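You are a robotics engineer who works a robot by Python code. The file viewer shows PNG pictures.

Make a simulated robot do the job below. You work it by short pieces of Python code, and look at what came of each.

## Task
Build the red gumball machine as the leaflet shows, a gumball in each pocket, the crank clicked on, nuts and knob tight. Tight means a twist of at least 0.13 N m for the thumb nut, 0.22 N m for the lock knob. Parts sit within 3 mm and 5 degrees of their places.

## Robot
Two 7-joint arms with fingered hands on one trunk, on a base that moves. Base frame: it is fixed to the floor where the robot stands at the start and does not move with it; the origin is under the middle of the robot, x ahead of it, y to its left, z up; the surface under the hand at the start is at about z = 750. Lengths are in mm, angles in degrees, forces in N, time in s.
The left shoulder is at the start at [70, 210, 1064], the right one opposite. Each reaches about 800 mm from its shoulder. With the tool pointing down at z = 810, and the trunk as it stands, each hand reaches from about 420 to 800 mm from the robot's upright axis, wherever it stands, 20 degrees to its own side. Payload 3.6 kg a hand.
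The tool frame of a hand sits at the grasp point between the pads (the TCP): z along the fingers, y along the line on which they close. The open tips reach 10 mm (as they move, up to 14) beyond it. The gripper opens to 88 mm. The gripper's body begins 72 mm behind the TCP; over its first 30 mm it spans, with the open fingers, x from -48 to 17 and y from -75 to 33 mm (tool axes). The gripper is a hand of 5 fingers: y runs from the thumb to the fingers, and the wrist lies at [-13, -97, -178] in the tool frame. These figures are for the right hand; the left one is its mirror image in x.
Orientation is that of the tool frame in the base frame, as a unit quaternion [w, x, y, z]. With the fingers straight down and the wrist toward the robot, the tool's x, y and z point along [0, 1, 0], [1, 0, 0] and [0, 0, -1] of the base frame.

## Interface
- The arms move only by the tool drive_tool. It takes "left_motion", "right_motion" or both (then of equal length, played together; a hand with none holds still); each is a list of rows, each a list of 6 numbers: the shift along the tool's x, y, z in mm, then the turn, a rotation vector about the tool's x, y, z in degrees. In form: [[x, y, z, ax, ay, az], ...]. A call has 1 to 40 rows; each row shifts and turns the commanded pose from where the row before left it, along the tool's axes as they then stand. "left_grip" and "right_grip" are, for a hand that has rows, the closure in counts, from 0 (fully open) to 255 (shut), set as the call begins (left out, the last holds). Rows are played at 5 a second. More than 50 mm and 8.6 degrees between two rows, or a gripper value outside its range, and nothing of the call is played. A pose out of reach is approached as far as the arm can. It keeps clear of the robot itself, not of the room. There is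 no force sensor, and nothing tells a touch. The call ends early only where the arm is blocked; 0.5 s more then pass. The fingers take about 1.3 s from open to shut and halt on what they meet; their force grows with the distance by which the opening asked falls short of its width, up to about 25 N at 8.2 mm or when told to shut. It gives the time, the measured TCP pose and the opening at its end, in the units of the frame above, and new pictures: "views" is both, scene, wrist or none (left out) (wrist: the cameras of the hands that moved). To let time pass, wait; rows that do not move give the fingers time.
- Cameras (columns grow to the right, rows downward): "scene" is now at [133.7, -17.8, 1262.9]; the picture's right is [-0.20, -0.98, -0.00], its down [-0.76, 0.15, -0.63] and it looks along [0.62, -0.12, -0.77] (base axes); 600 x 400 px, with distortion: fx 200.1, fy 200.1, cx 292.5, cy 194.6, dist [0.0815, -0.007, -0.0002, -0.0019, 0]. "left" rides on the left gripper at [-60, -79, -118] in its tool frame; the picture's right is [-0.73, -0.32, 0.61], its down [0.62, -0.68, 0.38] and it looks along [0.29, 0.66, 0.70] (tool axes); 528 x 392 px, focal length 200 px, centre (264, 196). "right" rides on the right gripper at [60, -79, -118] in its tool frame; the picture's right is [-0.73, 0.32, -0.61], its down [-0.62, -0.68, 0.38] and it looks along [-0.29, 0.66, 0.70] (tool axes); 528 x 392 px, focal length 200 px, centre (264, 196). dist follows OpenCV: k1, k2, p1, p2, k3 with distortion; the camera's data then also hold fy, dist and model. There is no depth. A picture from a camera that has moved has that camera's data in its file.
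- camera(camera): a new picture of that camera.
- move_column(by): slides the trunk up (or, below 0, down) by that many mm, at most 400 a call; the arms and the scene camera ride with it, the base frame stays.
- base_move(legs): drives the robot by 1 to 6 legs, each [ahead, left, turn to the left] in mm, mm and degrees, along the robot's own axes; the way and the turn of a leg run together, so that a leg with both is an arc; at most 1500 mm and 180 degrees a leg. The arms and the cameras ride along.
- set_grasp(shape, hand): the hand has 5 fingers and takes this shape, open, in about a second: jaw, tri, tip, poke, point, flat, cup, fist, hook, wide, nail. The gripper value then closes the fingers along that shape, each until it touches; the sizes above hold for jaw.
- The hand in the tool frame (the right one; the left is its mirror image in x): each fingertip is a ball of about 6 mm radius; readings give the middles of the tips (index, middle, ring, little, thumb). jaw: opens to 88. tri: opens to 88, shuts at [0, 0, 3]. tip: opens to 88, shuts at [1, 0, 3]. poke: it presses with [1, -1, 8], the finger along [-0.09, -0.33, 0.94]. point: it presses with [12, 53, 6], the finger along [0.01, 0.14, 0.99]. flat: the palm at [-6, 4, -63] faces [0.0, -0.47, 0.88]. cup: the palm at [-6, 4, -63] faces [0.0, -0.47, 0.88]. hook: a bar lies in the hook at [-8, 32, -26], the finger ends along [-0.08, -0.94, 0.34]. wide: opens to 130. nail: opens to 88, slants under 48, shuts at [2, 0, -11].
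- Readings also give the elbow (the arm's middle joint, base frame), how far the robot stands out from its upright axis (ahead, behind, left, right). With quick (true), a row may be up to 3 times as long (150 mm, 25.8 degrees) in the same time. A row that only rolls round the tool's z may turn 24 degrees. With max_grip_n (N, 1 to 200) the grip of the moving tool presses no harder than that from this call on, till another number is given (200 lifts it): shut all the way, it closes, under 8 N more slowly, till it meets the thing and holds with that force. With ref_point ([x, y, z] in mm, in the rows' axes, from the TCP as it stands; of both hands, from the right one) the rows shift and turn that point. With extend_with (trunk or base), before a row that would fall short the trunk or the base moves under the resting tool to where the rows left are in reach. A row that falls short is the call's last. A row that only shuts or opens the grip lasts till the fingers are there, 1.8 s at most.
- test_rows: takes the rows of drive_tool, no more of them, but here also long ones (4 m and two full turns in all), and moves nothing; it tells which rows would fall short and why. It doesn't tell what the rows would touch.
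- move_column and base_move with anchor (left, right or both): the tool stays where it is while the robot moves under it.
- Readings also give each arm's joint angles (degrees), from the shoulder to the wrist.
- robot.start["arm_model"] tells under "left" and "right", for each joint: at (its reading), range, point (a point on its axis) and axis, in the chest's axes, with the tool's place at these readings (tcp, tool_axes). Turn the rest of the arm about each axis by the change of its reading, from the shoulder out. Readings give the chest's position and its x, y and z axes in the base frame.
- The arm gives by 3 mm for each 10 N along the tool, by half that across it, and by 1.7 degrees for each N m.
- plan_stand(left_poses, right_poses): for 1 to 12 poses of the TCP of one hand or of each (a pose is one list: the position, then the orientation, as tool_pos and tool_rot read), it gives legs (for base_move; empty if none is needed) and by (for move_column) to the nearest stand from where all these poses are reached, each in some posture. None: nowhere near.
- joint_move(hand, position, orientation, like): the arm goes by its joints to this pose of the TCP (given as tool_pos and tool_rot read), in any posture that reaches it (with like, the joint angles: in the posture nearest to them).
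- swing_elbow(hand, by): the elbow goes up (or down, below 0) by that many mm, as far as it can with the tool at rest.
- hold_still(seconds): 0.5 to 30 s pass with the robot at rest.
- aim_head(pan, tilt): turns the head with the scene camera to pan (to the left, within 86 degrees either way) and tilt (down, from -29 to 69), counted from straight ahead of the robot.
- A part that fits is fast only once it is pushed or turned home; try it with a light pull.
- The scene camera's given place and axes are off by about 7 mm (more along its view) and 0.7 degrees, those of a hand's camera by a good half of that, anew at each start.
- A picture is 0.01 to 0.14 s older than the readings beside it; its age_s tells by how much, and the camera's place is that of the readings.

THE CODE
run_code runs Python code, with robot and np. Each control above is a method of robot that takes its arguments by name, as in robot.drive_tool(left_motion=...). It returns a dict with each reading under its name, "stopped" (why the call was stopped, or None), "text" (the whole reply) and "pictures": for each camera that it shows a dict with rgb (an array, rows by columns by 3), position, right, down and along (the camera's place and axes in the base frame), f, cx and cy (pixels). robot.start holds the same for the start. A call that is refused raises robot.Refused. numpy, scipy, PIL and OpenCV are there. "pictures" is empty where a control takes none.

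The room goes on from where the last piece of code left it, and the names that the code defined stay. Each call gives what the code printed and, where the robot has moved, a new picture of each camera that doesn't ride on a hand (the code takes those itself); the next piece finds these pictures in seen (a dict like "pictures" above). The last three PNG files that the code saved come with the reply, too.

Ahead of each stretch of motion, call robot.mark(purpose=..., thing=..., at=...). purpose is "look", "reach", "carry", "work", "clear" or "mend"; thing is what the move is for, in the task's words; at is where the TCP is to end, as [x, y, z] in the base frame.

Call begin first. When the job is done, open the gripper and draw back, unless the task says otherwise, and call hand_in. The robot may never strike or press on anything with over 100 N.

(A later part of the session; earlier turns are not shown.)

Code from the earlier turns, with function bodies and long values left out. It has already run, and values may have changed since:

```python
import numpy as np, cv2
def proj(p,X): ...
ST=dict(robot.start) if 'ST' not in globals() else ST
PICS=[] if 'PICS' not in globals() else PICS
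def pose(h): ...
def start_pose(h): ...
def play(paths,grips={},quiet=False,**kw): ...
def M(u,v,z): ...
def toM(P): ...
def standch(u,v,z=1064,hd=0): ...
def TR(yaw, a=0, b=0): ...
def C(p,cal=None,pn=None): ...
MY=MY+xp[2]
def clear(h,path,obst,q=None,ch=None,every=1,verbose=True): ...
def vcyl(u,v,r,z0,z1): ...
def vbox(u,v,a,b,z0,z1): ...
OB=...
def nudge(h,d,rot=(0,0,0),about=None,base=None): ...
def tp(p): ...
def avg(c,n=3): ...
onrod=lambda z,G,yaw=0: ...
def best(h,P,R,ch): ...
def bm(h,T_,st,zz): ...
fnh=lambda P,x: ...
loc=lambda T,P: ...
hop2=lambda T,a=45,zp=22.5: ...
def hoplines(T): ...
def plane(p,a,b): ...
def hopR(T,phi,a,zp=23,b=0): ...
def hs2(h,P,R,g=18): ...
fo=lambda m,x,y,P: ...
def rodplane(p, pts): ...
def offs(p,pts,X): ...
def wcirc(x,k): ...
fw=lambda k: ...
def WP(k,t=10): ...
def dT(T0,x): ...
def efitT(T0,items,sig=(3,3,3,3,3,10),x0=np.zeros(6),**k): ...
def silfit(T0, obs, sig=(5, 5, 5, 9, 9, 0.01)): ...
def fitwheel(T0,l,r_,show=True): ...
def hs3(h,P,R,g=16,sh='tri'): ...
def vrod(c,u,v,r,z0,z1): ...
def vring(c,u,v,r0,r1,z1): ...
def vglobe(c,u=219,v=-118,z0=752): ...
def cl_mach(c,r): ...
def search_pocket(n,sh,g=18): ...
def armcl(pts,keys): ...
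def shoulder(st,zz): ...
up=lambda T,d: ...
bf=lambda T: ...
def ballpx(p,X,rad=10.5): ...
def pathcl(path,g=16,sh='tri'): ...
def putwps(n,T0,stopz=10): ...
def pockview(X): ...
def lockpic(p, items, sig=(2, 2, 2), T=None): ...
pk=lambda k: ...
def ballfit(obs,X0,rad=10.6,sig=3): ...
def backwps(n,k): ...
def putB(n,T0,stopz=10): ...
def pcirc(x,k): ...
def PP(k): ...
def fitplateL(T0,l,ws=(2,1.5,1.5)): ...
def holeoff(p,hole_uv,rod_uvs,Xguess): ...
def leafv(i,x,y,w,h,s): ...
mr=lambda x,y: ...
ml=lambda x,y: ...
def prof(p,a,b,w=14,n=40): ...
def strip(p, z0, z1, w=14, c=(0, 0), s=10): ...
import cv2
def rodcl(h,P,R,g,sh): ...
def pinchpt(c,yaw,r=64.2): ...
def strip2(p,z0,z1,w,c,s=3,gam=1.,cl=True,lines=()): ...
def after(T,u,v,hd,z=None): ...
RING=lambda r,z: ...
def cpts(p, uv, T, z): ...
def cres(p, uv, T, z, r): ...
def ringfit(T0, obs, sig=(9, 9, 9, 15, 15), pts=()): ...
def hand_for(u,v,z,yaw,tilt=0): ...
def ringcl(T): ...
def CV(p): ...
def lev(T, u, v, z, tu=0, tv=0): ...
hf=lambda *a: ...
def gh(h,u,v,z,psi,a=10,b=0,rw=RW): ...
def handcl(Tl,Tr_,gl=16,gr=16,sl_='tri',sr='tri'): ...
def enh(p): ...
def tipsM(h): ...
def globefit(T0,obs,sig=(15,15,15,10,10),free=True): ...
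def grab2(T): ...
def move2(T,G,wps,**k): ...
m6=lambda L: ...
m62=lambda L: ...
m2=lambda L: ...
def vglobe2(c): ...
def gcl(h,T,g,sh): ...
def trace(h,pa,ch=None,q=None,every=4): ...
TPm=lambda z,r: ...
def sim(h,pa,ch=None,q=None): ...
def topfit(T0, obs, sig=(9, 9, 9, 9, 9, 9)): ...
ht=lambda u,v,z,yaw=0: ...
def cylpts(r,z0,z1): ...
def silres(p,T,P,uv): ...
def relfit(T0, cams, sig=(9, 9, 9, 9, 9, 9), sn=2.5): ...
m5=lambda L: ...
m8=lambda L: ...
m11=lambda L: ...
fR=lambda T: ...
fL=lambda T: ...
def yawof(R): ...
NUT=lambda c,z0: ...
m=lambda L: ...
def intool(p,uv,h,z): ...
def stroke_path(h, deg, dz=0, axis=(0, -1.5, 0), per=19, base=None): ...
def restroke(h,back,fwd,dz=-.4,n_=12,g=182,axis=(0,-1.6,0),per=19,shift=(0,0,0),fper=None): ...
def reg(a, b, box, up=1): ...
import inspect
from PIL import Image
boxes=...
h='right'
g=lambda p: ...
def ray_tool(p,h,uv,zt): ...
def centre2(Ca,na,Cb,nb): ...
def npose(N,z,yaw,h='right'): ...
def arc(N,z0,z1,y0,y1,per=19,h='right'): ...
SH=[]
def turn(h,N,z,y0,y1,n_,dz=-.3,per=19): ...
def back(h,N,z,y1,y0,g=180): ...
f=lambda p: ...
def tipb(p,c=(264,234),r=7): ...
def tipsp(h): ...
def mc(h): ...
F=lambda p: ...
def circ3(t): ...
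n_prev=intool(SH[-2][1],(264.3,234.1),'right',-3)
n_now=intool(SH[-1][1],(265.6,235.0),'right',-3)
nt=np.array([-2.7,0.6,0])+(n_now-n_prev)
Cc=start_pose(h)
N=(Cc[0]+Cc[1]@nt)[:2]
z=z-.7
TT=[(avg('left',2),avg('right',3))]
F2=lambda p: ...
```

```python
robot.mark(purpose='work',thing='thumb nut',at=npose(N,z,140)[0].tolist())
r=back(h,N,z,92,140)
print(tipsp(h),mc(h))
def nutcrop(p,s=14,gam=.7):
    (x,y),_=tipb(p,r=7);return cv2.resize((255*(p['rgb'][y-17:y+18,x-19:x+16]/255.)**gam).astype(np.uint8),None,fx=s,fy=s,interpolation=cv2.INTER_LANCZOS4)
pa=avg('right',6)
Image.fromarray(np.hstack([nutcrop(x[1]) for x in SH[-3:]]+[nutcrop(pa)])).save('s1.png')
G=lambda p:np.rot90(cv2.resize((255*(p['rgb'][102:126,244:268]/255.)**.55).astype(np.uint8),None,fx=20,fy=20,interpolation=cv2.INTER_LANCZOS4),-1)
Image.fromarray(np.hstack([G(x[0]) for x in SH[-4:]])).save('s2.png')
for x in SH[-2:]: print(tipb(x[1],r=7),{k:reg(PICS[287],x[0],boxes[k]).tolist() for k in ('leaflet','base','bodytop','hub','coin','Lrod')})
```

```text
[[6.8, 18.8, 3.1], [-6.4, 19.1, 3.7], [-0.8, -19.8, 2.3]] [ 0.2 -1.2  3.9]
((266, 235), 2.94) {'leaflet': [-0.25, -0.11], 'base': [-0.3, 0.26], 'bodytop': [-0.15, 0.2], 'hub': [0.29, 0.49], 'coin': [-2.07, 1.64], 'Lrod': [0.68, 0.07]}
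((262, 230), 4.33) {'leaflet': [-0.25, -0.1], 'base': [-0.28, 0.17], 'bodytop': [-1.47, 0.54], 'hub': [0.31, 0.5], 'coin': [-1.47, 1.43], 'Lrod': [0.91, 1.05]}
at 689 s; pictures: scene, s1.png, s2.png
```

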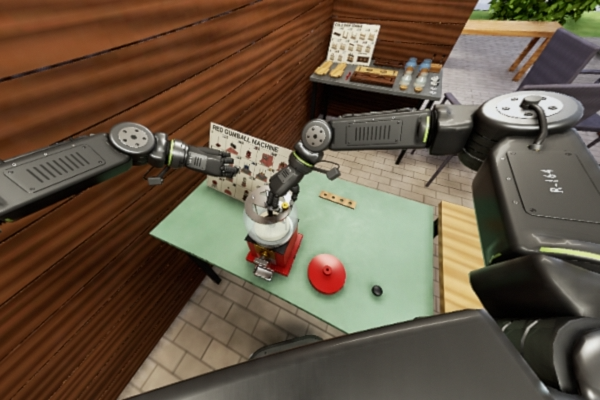

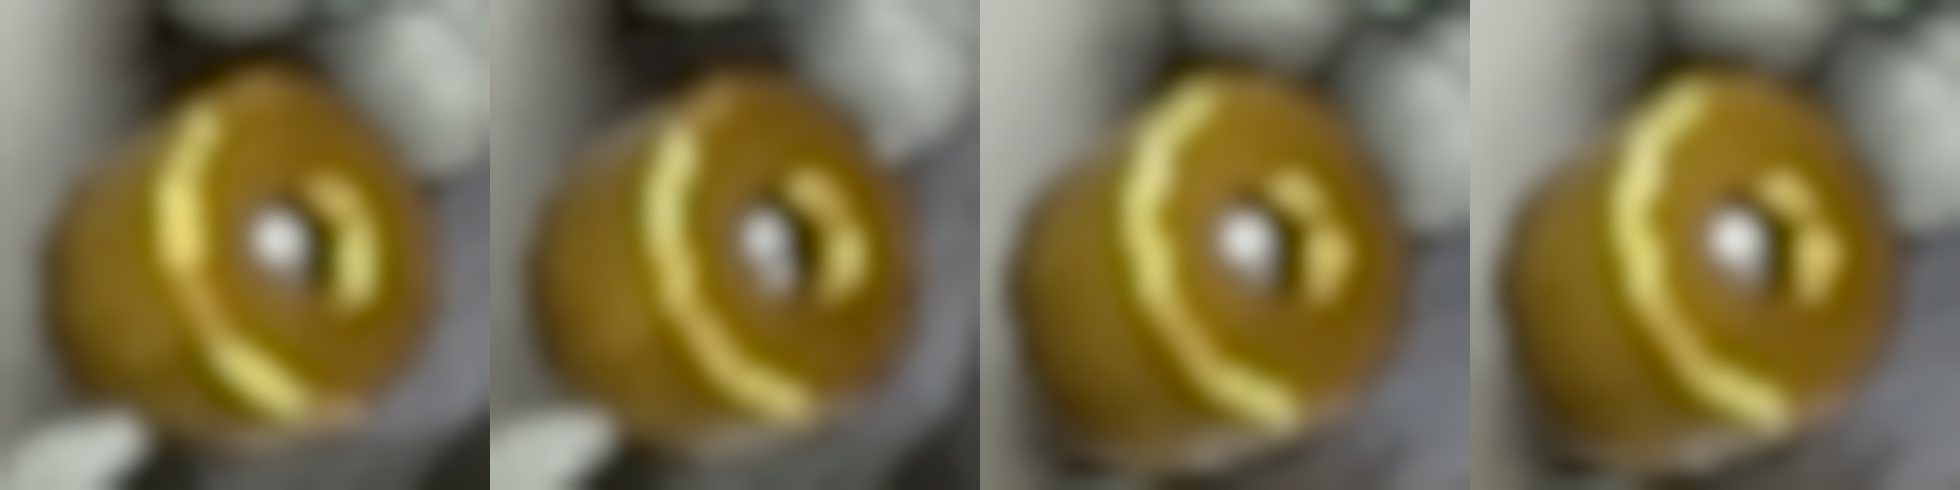

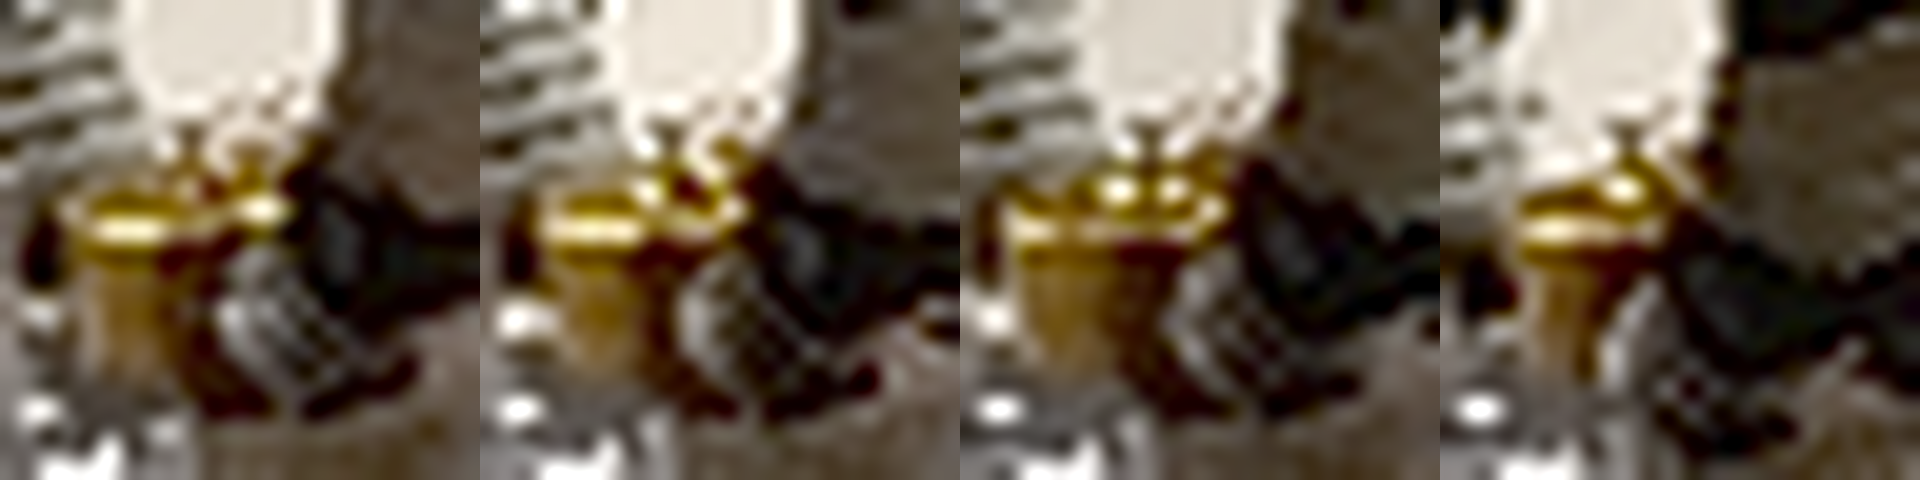

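```python
def tipc(p,r=7,c=(264,234)):
    (x,y),_=tipb(p,c=c,r=r);w=(p['rgb'][y-3:y+4,x-3:x+4,2]/255.)**2.2;Y,X=np.mgrid[y-3:y+4,x-3:x+4];return np.array([(w*X).sum(),(w*Y).sum()])/w.sum()
for p in (SH[-3][1],SH[-2][1],TT[0][1],pa): print(tipc(p).round(1),intool(p,tipc(p),'right',-3))
nt=np.array([1.3,.9,0])+(intool(pa,tipc(pa),'right',-3)-intool(TT[0][1],tipc(TT[0][1]),'right',-3));print(nt)
```

```text
[264.4 233.8] [ 0.36 -1.58 -3.  ]
[266.2 235. ] [-1.45 -1.45 -3.  ]
[260.5 229.1] [ 4.75 -0.43 -3.  ]
[261.5 229.8] [ 3.78 -0.33 -3.  ]
[0.32 1.   0.  ]
at 689 s; pictures: none, as the robot has not moved
```

```python
robot.mark(purpose='work',thing='thumb nut',at=npose(N,z,110)[0].tolist())
Cc=start_pose(h);N=(Cc[0]+Cc[1]@np.array([.3,.8,0]))[:2];AX=np.array([.3,.8,0])
play({h:[npose(N,z,140)]*4},{h:252},max_grip_n=200,quiet=True);print(tipsp(h),circ3(tipsp(h)),mc(h))
TT=[(avg('left',2),avg('right',3))]
for y0,y1 in ((140,125),(125,110)):
    r=play({h:arc(N,z,z,y0,y1,5)},quiet=True);c=circ3(tipsp(h));print(tipsp(h),c,mc(h),round(yawof(pose(h)[1]),1),r['stopped'])
    TT.append((avg('left',2),avg('right',3)))
    x=TT[-1];d={k:reg(TT[0][0],x[0],boxes[k]).tolist() for k in ('leaflet','base','bodytop','hub','Lrod','coin')};print(d)
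    if np.abs(d['hub']).max()>2. or c[0][0]<-3.5: break
Image.fromarray(np.hstack([F2(x[1]) for x in TT])).save('s1.png')
```

```text
[[6.0, 14.3, 3.5], [-9.2, 0.5, 0.1], [-2.8, -6.6, 1.5]] (array([1.6, 3.8]), 11.3) [ 2.7 -0.3  2.6]
[[2.5, 9.1, 1.7], [-8.7, 0.2, -0.9], [-2.0, -1.7, -0.4]] (array([-3.6,  5.3]), 7.2) [4.3 2.8 2.4] 124.2 None
{'leaflet': [-1.09, -0.5], 'base': [-4.45, -0.7], 'bodytop': [-4.03, -0.99], 'hub': [-1.64, -0.89], 'Lrod': [-1.84, -0.83], 'coin': [-1.79, 0.02]}
at 693 s; pictures: scene, s1.png
```

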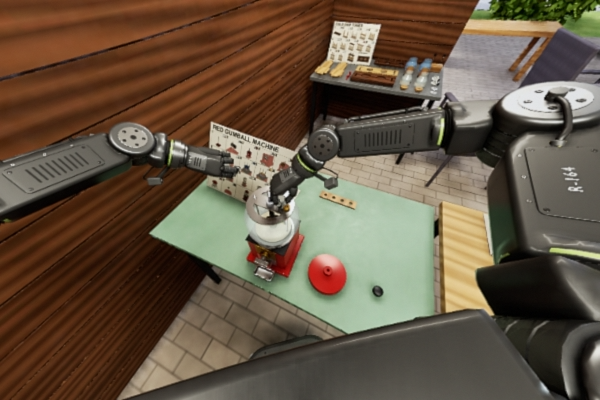

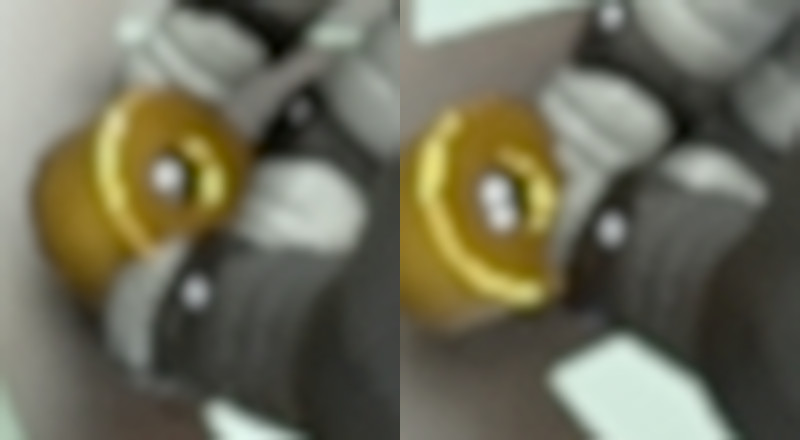

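```python
robot.mark(purpose='clear',thing='thumb nut',at=nudge(h,(0,0,20))[0].tolist())
b_=start_pose(h)
r=play({h:[b_]*3},{h:175})
print(tipsp(h),mc(h));l1=avg('left',3);r1=avg('right',3)
print({k:reg(PICS[287],l1,bx).tolist() for k,bx in boxes.items()})
A=PICS[287]['rgb'];B=l1['rgb']
ff=lambda X:np.rot90(cv2.resize((255*(X[0:220,215:528]/255.)**.55).astype(np.uint8),None,fx=4.4,fy=4.4,interpolation=cv2.INTER_CUBIC),-1)
Image.fromarray(np.hstack([ff(A),ff(B)])).save('s2.png')
ga=(255*(cv2.cvtColor(A,cv2.COLOR_RGB2GRAY)/255.)**.55).astype(np.uint8);gb=(255*(cv2.cvtColor(B,cv2.COLOR_RGB2GRAY)/255.)**.55).astype(np.uint8)
Image.fromarray(np.ascontiguousarray(np.rot90(cv2.resize(np.dstack([ga,gb,gb])[0:260,220:528],None,fx=4,fy=4,interpolation=cv2.INTER_CUBIC),-1))).save('s1.png')
```

```text
right pos [ 381.   -58.1 1060.5] gap 28.9 q [100.2, 42.4, -111.6, 109.2, 116.2, -42.0, -40.2] elb [382.4, -423.6, 1321.4] chestz 1287.5 t 694.6
   meas-cmd [ 0.44 -1.42  3.7 ] rot [ 0.25 -0.06 -0.59]
[[7.3, 19.9, 3.0], [-8.0, 20.3, 3.2], [0.1, -19.8, 2.9]] [ 0.7 -1.3  3.7]
{'bg': [0.07, 0.03], 'strip': [0.01, -0.03], 'leaflet': [-0.21, -0.04], 'base': [-3.4, -0.48], 'bodytop': [-4.05, -0.31], 'coin': [-1.63, 0.88], 'hub': [-0.24, 0.24], 'Lrod': [0.33, 0.34], 'rodtop': [0.31, -0.59], 'lid': [-0.11, 0.27]}
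at 695 s; pictures: scene, s2.png, s1.png
```

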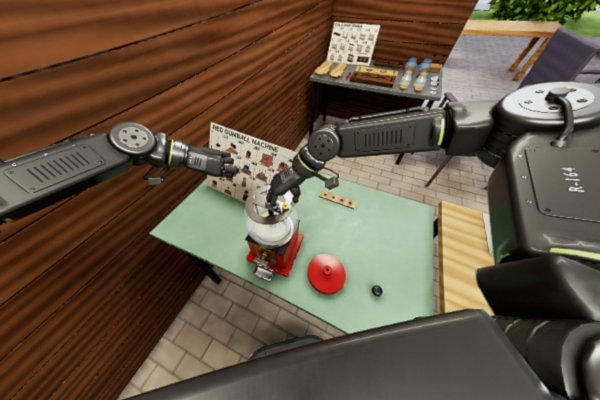

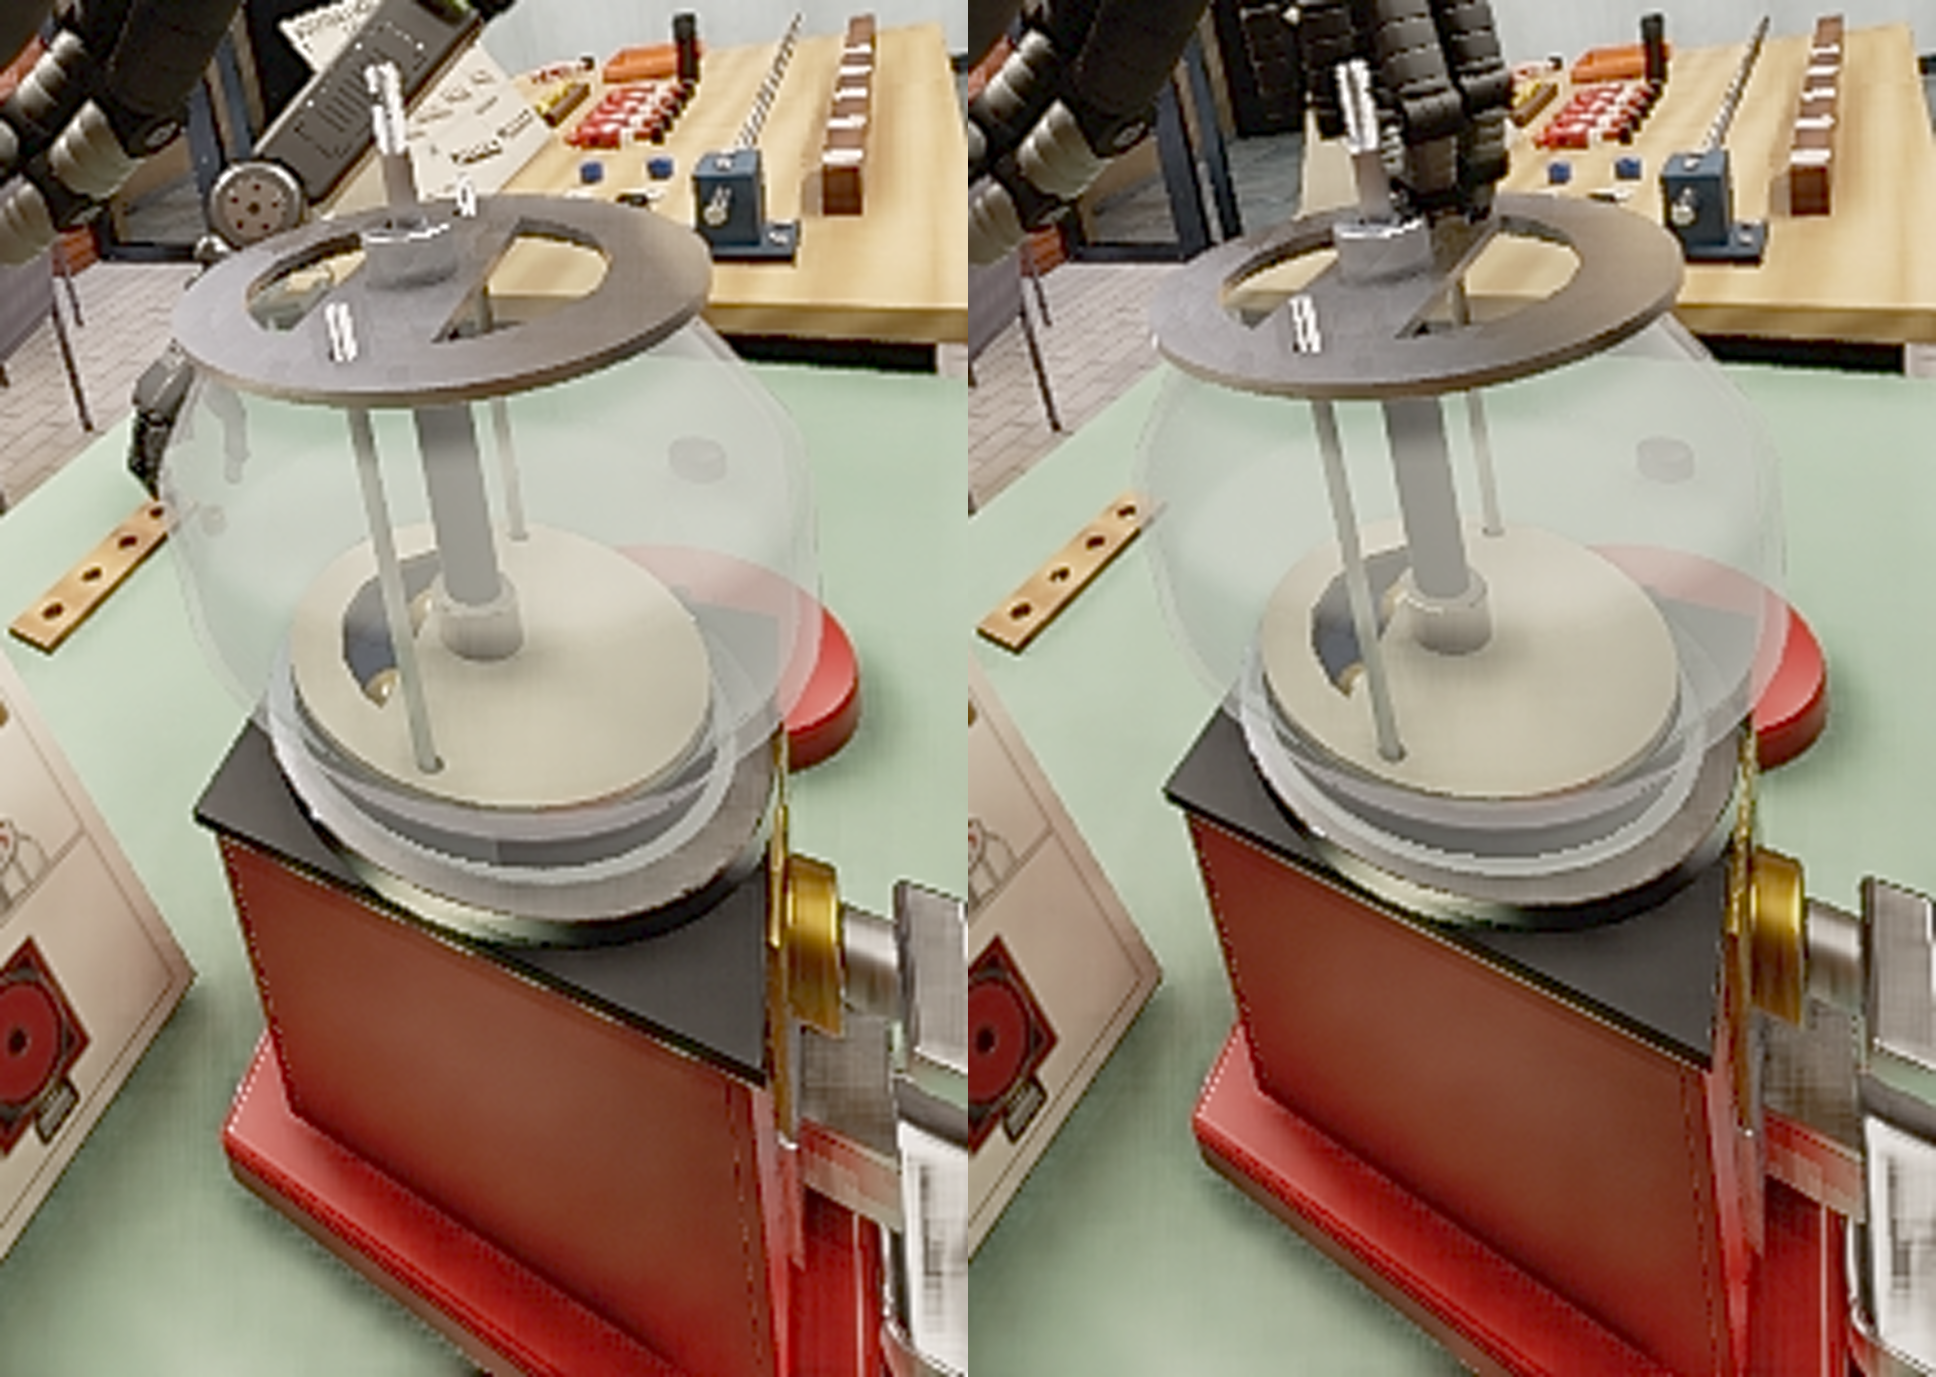

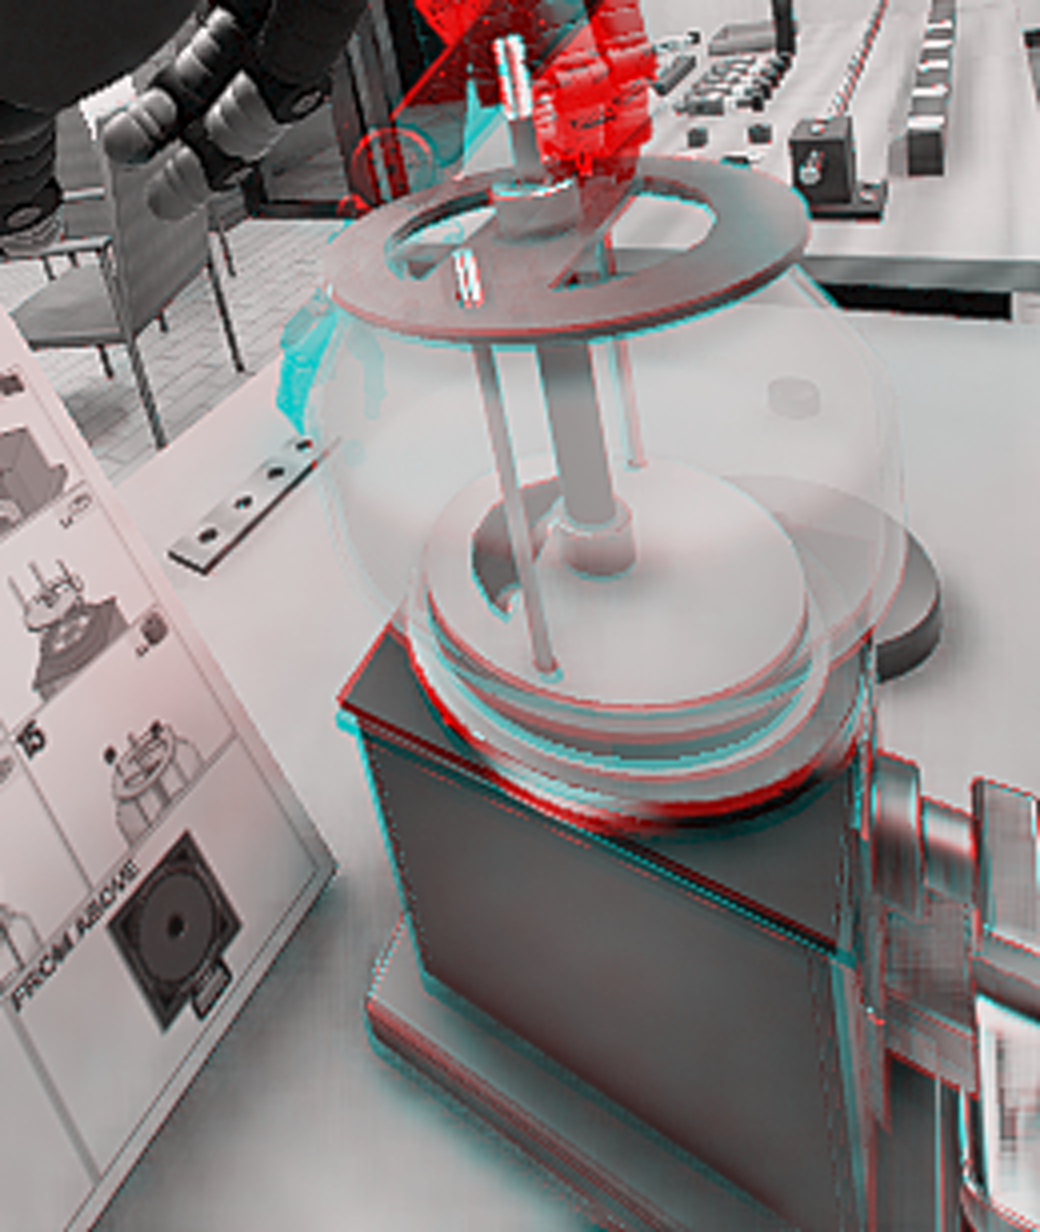

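```python
uv=tipc(r1,r=9,c=(261,231));ni=intool(r1,uv,'right',-3);print(uv,ni)
Cc=start_pose(h);nt=ni-np.array([3.45,-1.3,-3]);N=(Cc[0]+Cc[1]@nt)[:2];AX=np.array([-1.2,-.2,0]);print(nt,toM([N[0],N[1],0]),yawof(Cc[1]))
y0=round(yawof(Cc[1]))
robot.mark(purpose='work',thing='thumb nut',at=npose(N,z,y0-36)[0].tolist())
play({h:[npose(N,z,y0)]*2},quiet=True);r2=avg('right',3);ni=intool(r2,tipc(r2),'right',-3);print('now',ni)
Image.fromarray(np.hstack([F2(r1),F2(r2)])).save('s1.png')
```

```text
[256.89 228.83] [ 7.51 -2.18 -3.  ]
[ 4.06 -0.88  0.  ] [ -2.61 -51.03   0.  ] 125.00000000000001
now [ 2.43 -1.14 -3.  ]
at 695 s; pictures: scene, s1.png
```

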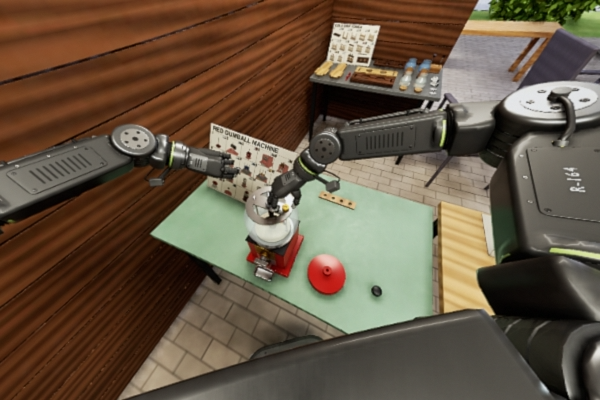

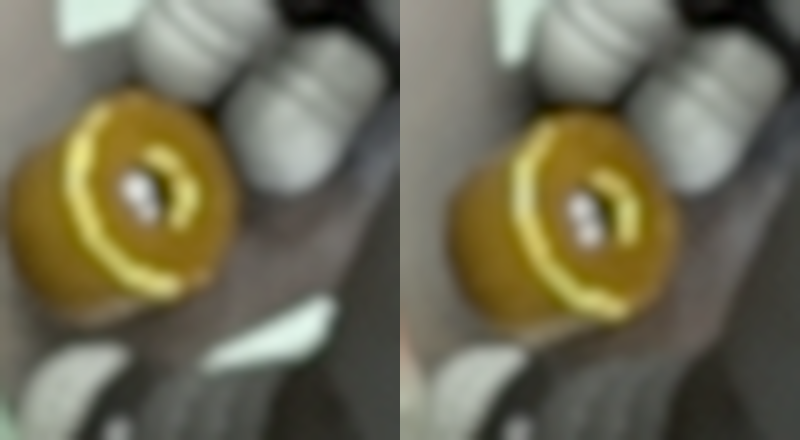

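```python
def tighten(h,N,z,y0,steps=4,d=12,g=246,lim=3.5):
    global TT
    play({h:[npose(N,z,y0,h)]*4},{h:g},max_grip_n=200,quiet=True);c=circ3(tipsp(h));print(tipsp(h),c,mc(h))
    TT=[avg(h,3)];y=y0
    for k in range(steps):
        if abs(c[0][0])>lim: break
        r=play({h:arc(N,z,z,y,y-d,6,h)},quiet=True);y-=d;c=circ3(tipsp(h));print(tipsp(h),c,mc(h),round(yawof(pose(h)[1]),1),r['stopped'])
        TT.append(avg(h,3))
        if r['stopped']: break
    return y
y=tighten(h,N,z,y0,steps=4)
l2=avg('left',2);print({k:reg(l1,l2,boxes[k]).tolist() for k in ('leaflet','base','bodytop','hub','Lrod','coin')})
Image.fromarray(np.hstack([F2(x) for x in TT])).save('s1.png')
```

```text
[[3.2, 13.8, 3.2], [-7.0, 8.6, 2.1], [1.5, -10.8, 3.0]] (array([3.1, 1.5]), 12.4) [1.5 0.8 3. ]
[[6.9, 11.5, 3.6], [-7.5, 8.8, 2.7], [-1.7, -10.4, 2.1]] (array([1.4, 1. ]), 11.8) [ 0.3 -1.7  3.5] 112.4 None
[[7.8, 10.8, 3.1], [-9.4, 10.2, 3.5], [-3.7, -11.7, 2.3]] (array([-0.5,  0.8]), 12.9) [ 0.2 -2.   3.5] 100.3 None
[[7.8, 10.8, 3.1], [-6.6, 9.1, 2.5], [-3.4, -10.0, 0.6]] (array([1.7, 0.7]), 11.8) [ 0.8 -2.4  3.2] 88.6 None
[[8.4, 9.9, 2.9], [-7.8, 7.3, 2.0], [-4.4, -10.0, 0.9]] (array([1.7, 0.2]), 11.8) [ 2.4 -2.9  3.6] 76.5 None
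{'leaflet': [0.39, 0.08], 'base': [0.67, -0.1], 'bodytop': [0.36, -0.11], 'hub': [0.02, -0.67], 'Lrod': [0.17, -0.47], 'coin': [0.83, -0.86]}
at 702 s; pictures: scene, s1.png
```

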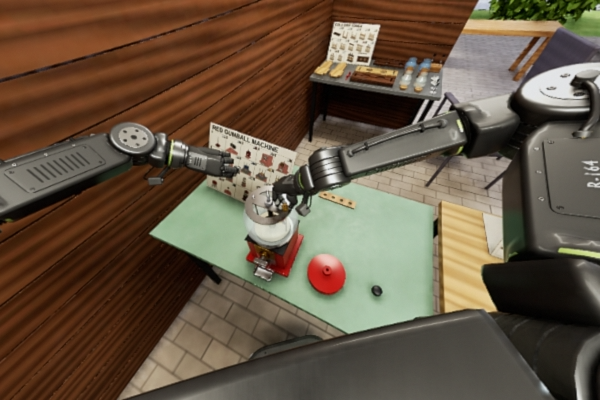

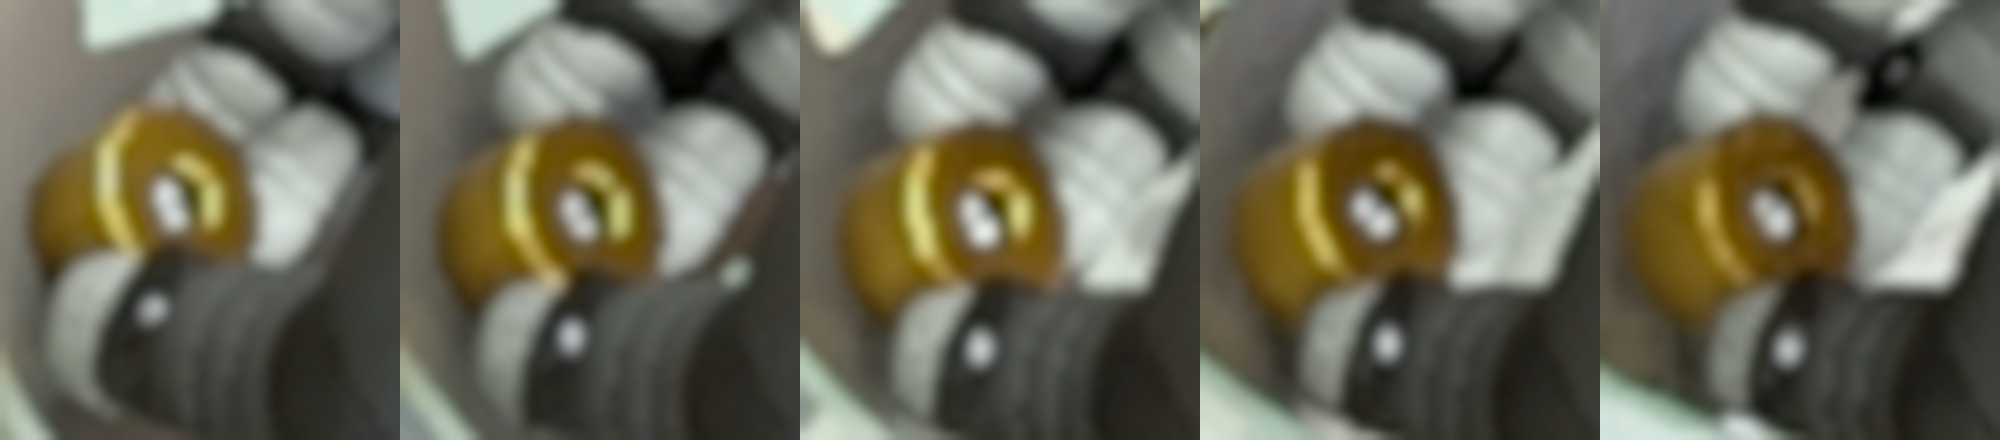

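```python
def unwrap(p,h='right',zt=-3,r0=4,r1=12,c=None):
    T=tp(p);c=intool(p,tipc(p) if c is None else c,h,zt+1.0);c[2]=zt
    th=np.radians(np.arange(0,360,.5));rr=np.arange(r1,r0,-.1)
    yaw=np.radians(yawof(T[1]))
    Xw=(T[0]+T[1]@c)[None,None]+rr[:,None,None]*np.stack([np.cos(th+np.radians(MY)),np.sin(th+np.radians(MY)),0*th],-1)[None]
    uv=proj(C(p),Xw.reshape(-1,3)).reshape(len(rr),len(th),2).astype(np.float32)
    return cv2.remap(p['rgb'],uv[...,0],uv[...,1],cv2.INTER_LANCZOS4)
U=[unwrap(p) for p in [SH[-4][1],SH[-3][1],SH[-2][1],pa,r1,r2]+TT]
im=np.vstack([(255*(u/255.)**.7).astype(np.uint8) for u in U]);im=cv2.resize(im,None,fx=2.5,fy=1.5)
for a in range(0,360,30): cv2.line(im,(int(a*5),0),(int(a*5),8),(0,255,255),1);cv2.putText(im,str(a),(int(a*5)+2,18),0,.4,(0,255,255),1)
Image.fromarray(im).save('s1.png')
```

```text
at 702 s; pictures: s1.png
```

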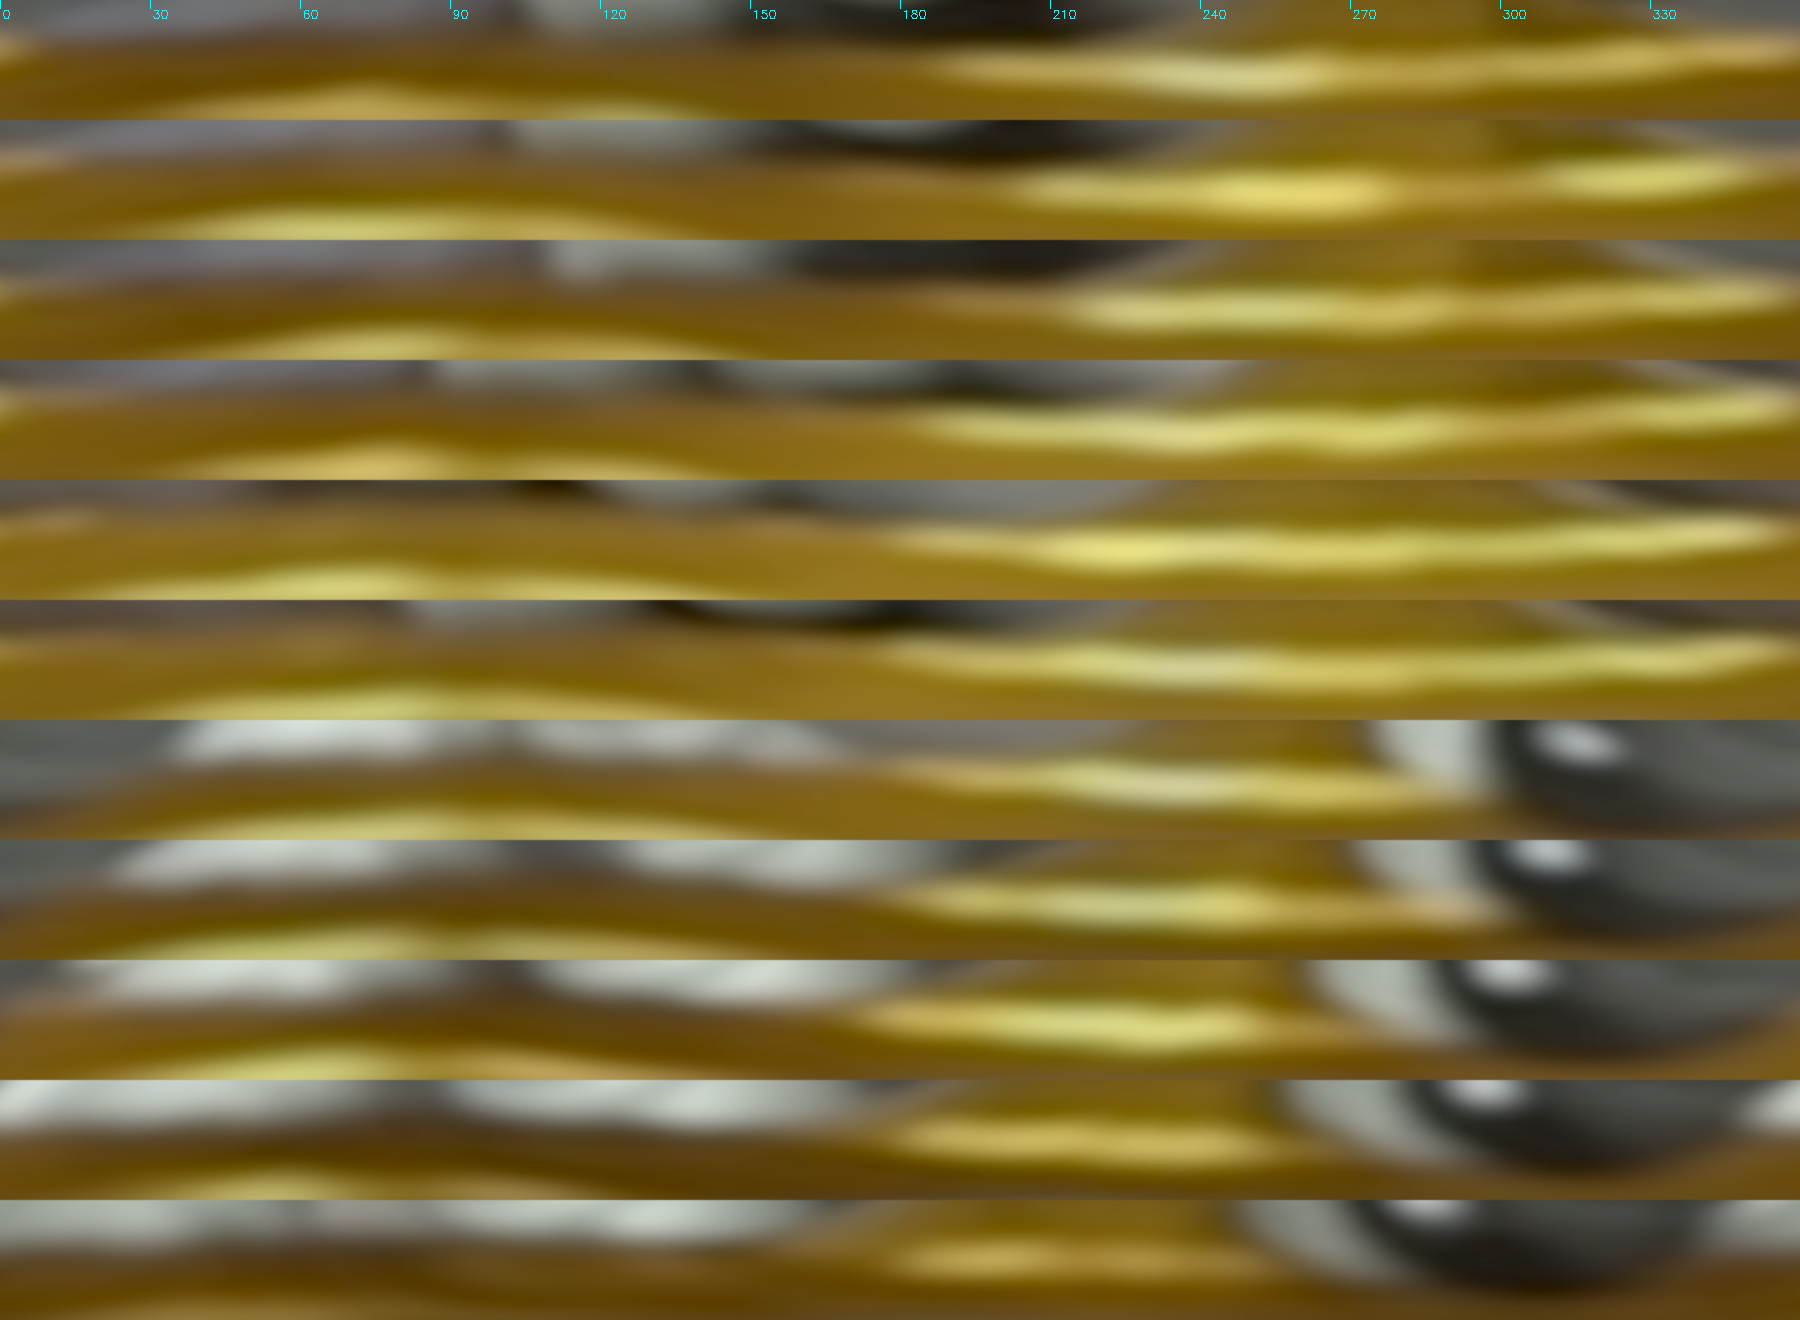

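```python
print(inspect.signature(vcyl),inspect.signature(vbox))
print(OB['leaf'](np.array([[200.,100,900]])),OB['rod'](np.array([[20.,0,900]])), OB['rod'](M(20,0,900)[None]))
t=clear('right',[pose('right')],{k:OB[k] for k in('leaf','rod')})
for st in [(-350,-190,32),(-335,-190,25),(-340,-150,30),(-335,-90,25),(-350,-140,40),(-380,-130,40)]:
    print(st,'pick',[(y,[bm('right',(M(382,71,764),TR(y,a)),st,zz) for zz in(1050,1120,1190)]) for y,a in((0,13),(25,0),(45,0),(70,0))])
    print('    place',[(y,[bm('right',(M(0,47,1070),TR(y,0)),st,zz) for zz in(1200,1290)]) for y in(20,35,45)],'L',[(y,bm('left',(M(0,47,1060),TR(y,0)),st,1290)) for y in(45,30,0,-45,-90,-110)])
```

```text
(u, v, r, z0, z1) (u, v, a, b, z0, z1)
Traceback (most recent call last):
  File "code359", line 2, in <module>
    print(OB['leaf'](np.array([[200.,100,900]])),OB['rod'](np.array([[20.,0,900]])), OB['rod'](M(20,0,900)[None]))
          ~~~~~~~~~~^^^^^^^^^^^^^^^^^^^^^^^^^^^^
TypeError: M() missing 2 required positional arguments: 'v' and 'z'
at 702 s; pictures: none, as the robot has not moved
```

```python
print(OB['leaf'](np.array([200.,100,900])),OB['rod'](np.array([20.,0,900])), OB['rod'](M(20,0,900)),OB['rod'](np.array([20.,0,1150])))
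t=clear('right',[pose('right')],{k:OB[k] for k in('leaf','rod')});print(t)
for st in [(-350,-190,32),(-335,-190,25),(-340,-150,30),(-335,-90,25),(-350,-140,40),(-380,-130,40)]:
    print(st,'pick',[(y,[bm('right',(M(382,71,764),TR(y,a)),st,zz) for zz in(1050,1120,1190)]) for y,a in((0,13),(25,0),(45,0),(70,0))])
    print('    place',[(y,[bm('right',(M(0,47,1070),TR(y,0)),st,zz) for zz in(1200,1290)]) for y in(20,35,45)],'L',[(y,bm('left',(M(0,47,1060),TR(y,0)),st,1290)) for y in(45,30,0,-45,-90,-110)])
```

```text
13.777219337044123 16.0 405.0846957696232 43.08131845707603
right rows 1 ikerr 0.1 {'leaf': (226, 0, 'hand2'), 'rod': (3, 0, 'hand0')} q [ 106   43 -118  127   57  -43   56]
[ 106.07   42.9  -118.47  126.64   56.62  -42.62   56.05]
(-350, -190, 32) pick [(0, [' 22', '  -', '  -']), (25, ['  -', '  -', '  -']), (45, ['  -', '  -', '  -']), (70, ['  -', '  -', '  -'])]
    place [(20, [' 16', ' 16']), (35, [' 16', ' 16']), (45, [' 16', ' 16'])] L [(45, ' 16'), (30, ' 16'), (0, ' 16'), (-45, ' 22'), (-90, ' 22'), (-110, ' 16')]
(-335, -190, 25) pick [(0, ['  -', '  -', '  -']), (25, ['  -', '  -', '  -']), (45, ['  -', '  -', '  -']), (70, ['  -', '  -', '  -'])]
    place [(20, [' 16', ' 16']), (35, [' 22', ' 16']), (45, [' 22', ' 22'])] L [(45, ' 10'), (30, '  4'), (0, '  7'), (-45, ' 18'), (-90, ' 22'), (-110, ' 16')]
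(-340, -150, 30) pick [(0, [' 22', ' 22', '  -']), (25, [' 22', ' 19', '  -']), (45, [' 22', '  -', '  -']), (70, ['  -', '  -', '  -'])]
    place [(20, [' 16', ' 16']), (35, [' 10', ' 10']), (45, [' 11', ' 11'])] L [(45, ' 16'), (30, ' 10'), (0, ' 12'), (-45, ' 21'), (-90, ' 22'), (-110, ' 22')]
(-335, -90, 25) pick [(0, [' 22', ' 22', ' 18']), (25, [' 22', ' 22', '  -']), (45, [' 22', ' 22', '  -']), (70, [' 16', '  -', '  -'])]
    place [(20, ['  4', '  5']), (35, ['  5', '  4']), (45, ['  -', '  -'])] L [(45, ' 10'), (30, ' 10'), (0, '  8'), (-45, ' 14'), (-90, ' 22'), (-110, ' 22')]
(-350, -140, 40) pick [(0, [' 22', ' 22', ' 22']), (25, [' 22', ' 22', ' 22']), (45, [' 22', ' 22', ' 16']), (70, [' 22', ' 16', '  -'])]
    place [(20, ['  5', '  4']), (35, ['  4', '  -']), (45, ['  -', '  -'])] L [(45, ' 10'), (30, ' 16'), (0, ' 22'), (-45, ' 22'), (-90, ' 22'), (-110, ' 16')]
(-380, -130, 40) pick [(0, [' 22', ' 22', '  -']), (25, [' 22', ' 22', '  -']), (45, [' 22', ' 22', '  -']), (70, ['  -', '  -', '  -'])]
    place [(20, ['  4', '  5']), (35, ['  5', '  4']), (45, ['  4', '  -'])] L [(45, ' 10'), (30, ' 16'), (0, ' 22'), (-45, ' 22'), (-90, ' 22'), (-110, ' 10')]
at 702 s; pictures: none, as the robot has not moved
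```

```python
TL=start_pose('left');print(toM(TL[0]),toM(ST['left_elbow']),ST['left_joint angles'])
for st in [(-350,-170,34),(-345,-175,36),(-335,-185,36),(-330,-200,38),(-345,-190,40),(-325,-215,42)]:
    print(st,'pick',[(y,[bm('right',(M(382,71,764),TR(y,a)),st,zz) for zz in(1080,1130,1180)]) for y,a in((10,0),(25,0),(45,0))])
    print('    place',[(y,[bm('right',(M(0,47,1070),TR(y,0)),st,zz) for zz in(1200,1290)]) for y in(20,35,45)],'L',[(y,bm('left',(M(0,47,1060),TR(y,0)),st,1290)) for y in(45,30,0,-45,-90)])
    print('    lid',[(y,[bm('right',(M(-24,-209,786),TR(y,0)),st,zz) for zz in(1130,1290)]) for y in(30,60,90)],'knob',[(y,[bm('right',(M(0,-380,765),TR(y,0)),st,zz) for zz in(1130,1290)]) for y in(0,40,80)])
    print('    top',[(y,[bm('right',(M(0,0,1110),TR(y,0)),st,zz) for zz in(1290,1380)]) for y in(0,20,60,100,150)])
    o=[best('left',*TL,standch(st[0],st[1],zz,st[2])) for zz in(1130,1290)];print('    obs',[(round(x[0]),toM(x[2][3]).round().tolist()) if x else None for x in o])
```

```text
[  30.  125. 1110.] [-378.09  272.01 1263.5 ] [83.6, 47.0, -90.2, 91.9, 135.3, -44.8, -126.0]
(-350, -170, 34) pick [(10, [' 22', '  -', '  -']), (25, [' 22', '  -', '  -']), (45, [' 22', '  -', '  -'])]
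    place [(20, [' 16', ' 16']), (35, [' 10', ' 10']), (45, [' 10', ' 12'])] L [(45, ' 16'), (30, ' 16'), (0, ' 17'), (-45, ' 22'), (-90, ' 22')]
    lid [(30, ['  -', ' 21']), (60, ['  -', ' 22']), (90, ['  -', ' 22'])] knob [(0, ['  -', ' 22']), (40, ['  5', ' 22']), (80, [' 14', ' 22'])]
    top [(0, [' 10', ' 10']), (20, ['  5', ' 10']), (60, ['  -', '  7']), (100, [' 12', ' 15']), (150, [' 22', ' 22'])]
    obs [(22, [-331.0, 340.0, 1114.0]), (32, [-360.0, 338.0, 1216.0])]
(-345, -175, 36) pick [(10, [' 22', '  -', '  -']), (25, [' 22', ' 22', '  -']), (45, [' 22', '  -', '  -'])]
    place [(20, [' 16', ' 16']), (35, [' 10', ' 10']), (45, [' 10', ' 11'])] L [(45, ' 16'), (30, ' 16'), (0, ' 18'), (-45, ' 22'), (-90, ' 22')]
    lid [(30, ['  -', ' 21']), (60, ['  -', ' 22']), (90, ['  -', ' 22'])] knob [(0, ['  -', ' 19']), (40, ['  4', ' 22']), (80, [' 13', ' 22'])]
    top [(0, [' 10', ' 10']), (20, ['  5', ' 10']), (60, ['  -', '  6']), (100, [' 10', ' 13']), (150, [' 22', ' 22'])]
    obs [(22, [-336.0, 334.0, 1117.0]), (34, [-362.0, 329.0, 1212.0])]
(-335, -185, 36) pick [(10, [' 22', ' 11', '  -']), (25, [' 22', ' 22', '  -']), (45, [' 22', ' 16', '  -'])]
    place [(20, [' 16', ' 16']), (35, [' 10', ' 10']), (45, [' 10', ' 10'])] L [(45, ' 16'), (30, ' 16'), (0, ' 16'), (-45, ' 22'), (-90, ' 22')]
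    lid [(30, ['  -', ' 21']), (60, ['  -', ' 22']), (90, ['  -', ' 22'])] knob [(0, ['  -', ' 20']), (40, ['  -', ' 22']), (80, [' 11', ' 22'])]
    top [(0, [' 10', ' 10']), (20, ['  4', ' 10']), (60, ['  -', '  6']), (100, [' 10', ' 14']), (150, [' 22', ' 22'])]
    obs [(22, [-339.0, 327.0, 1120.0]), (33, [-365.0, 321.0, 1210.0])]
(-330, -200, 38) pick [(10, [' 22', ' 18', '  -']), (25, [' 22', ' 22', '  -']), (45, [' 22', ' 22', '  -'])]
    place [(20, [' 16', ' 16']), (35, [' 16', ' 16']), (45, [' 10', ' 10'])] L [(45, ' 16'), (30, ' 16'), (0, ' 17'), (-45, ' 22'), (-90, ' 22')]
    lid [(30, ['  -', ' 20']), (60, ['  -', ' 21']), (90, ['  -', ' 22'])] knob [(0, ['  -', ' 19']), (40, ['  -', ' 22']), (80, ['  9', ' 22'])]
    top [(0, [' 16', ' 10']), (20, ['  4', ' 10']), (60, ['  -', '  7']), (100, [' 11', ' 14']), (150, [' 22', ' 22'])]
    obs [(22, [-348.0, 311.0, 1129.0]), (31, [-369.0, 302.0, 1204.0])]
(-345, -190, 40) pick [(10, [' 22', ' 22', '  -']), (25, [' 22', ' 22', '  -']), (45, [' 22', ' 22', '  -'])]
    place [(20, [' 16', ' 10']), (35, [' 10', ' 10']), (45, [' 10', ' 10'])] L [(45, ' 16'), (30, ' 16'), (0, ' 22'), (-45, ' 22'), (-90, ' 22')]
    lid [(30, ['  -', ' 20']), (60, ['  -', ' 22']), (90, ['  -', ' 22'])] knob [(0, ['  -', ' 18']), (40, ['  -', ' 22']), (80, [' 12', ' 22'])]
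    top [(0, [' 10', '  4']), (20, ['  4', ' 10']), (60, ['  -', '  5']), (100, ['  9', ' 13']), (150, [' 22', ' 22'])]
    obs [(22, [-348.0, 313.0, 1128.0]), (31, [-368.0, 305.0, 1202.0])]
(-325, -215, 42) pick [(10, [' 22', ' 22', '  -']), (25, [' 22', ' 22', '  -']), (45, [' 22', ' 22', '  -'])]
    place [(20, [' 16', ' 10']), (35, [' 16', ' 16']), (45, [' 10', ' 10'])] L [(45, ' 16'), (30, ' 16'), (0, ' 20'), (-45, ' 22'), (-90, ' 22')]
    lid [(30, ['  -', ' 17']), (60, ['  -', ' 21']), (90, ['  -', ' 22'])] knob [(0, ['  -', ' 16']), (40, ['  -', ' 22']), (80, ['  7', ' 22'])]
    top [(0, [' 10', '  4']), (20, ['  4', ' 10']), (60, ['  -', '  6']), (100, ['  9', ' 12']), (150, [' 22', ' 22'])]
    obs [(22, [-358.0, 290.0, 1142.0]), (27, [-373.0, 277.0, 1195.0])]
at 702 s; pictures: none, as the robot has not moved
```

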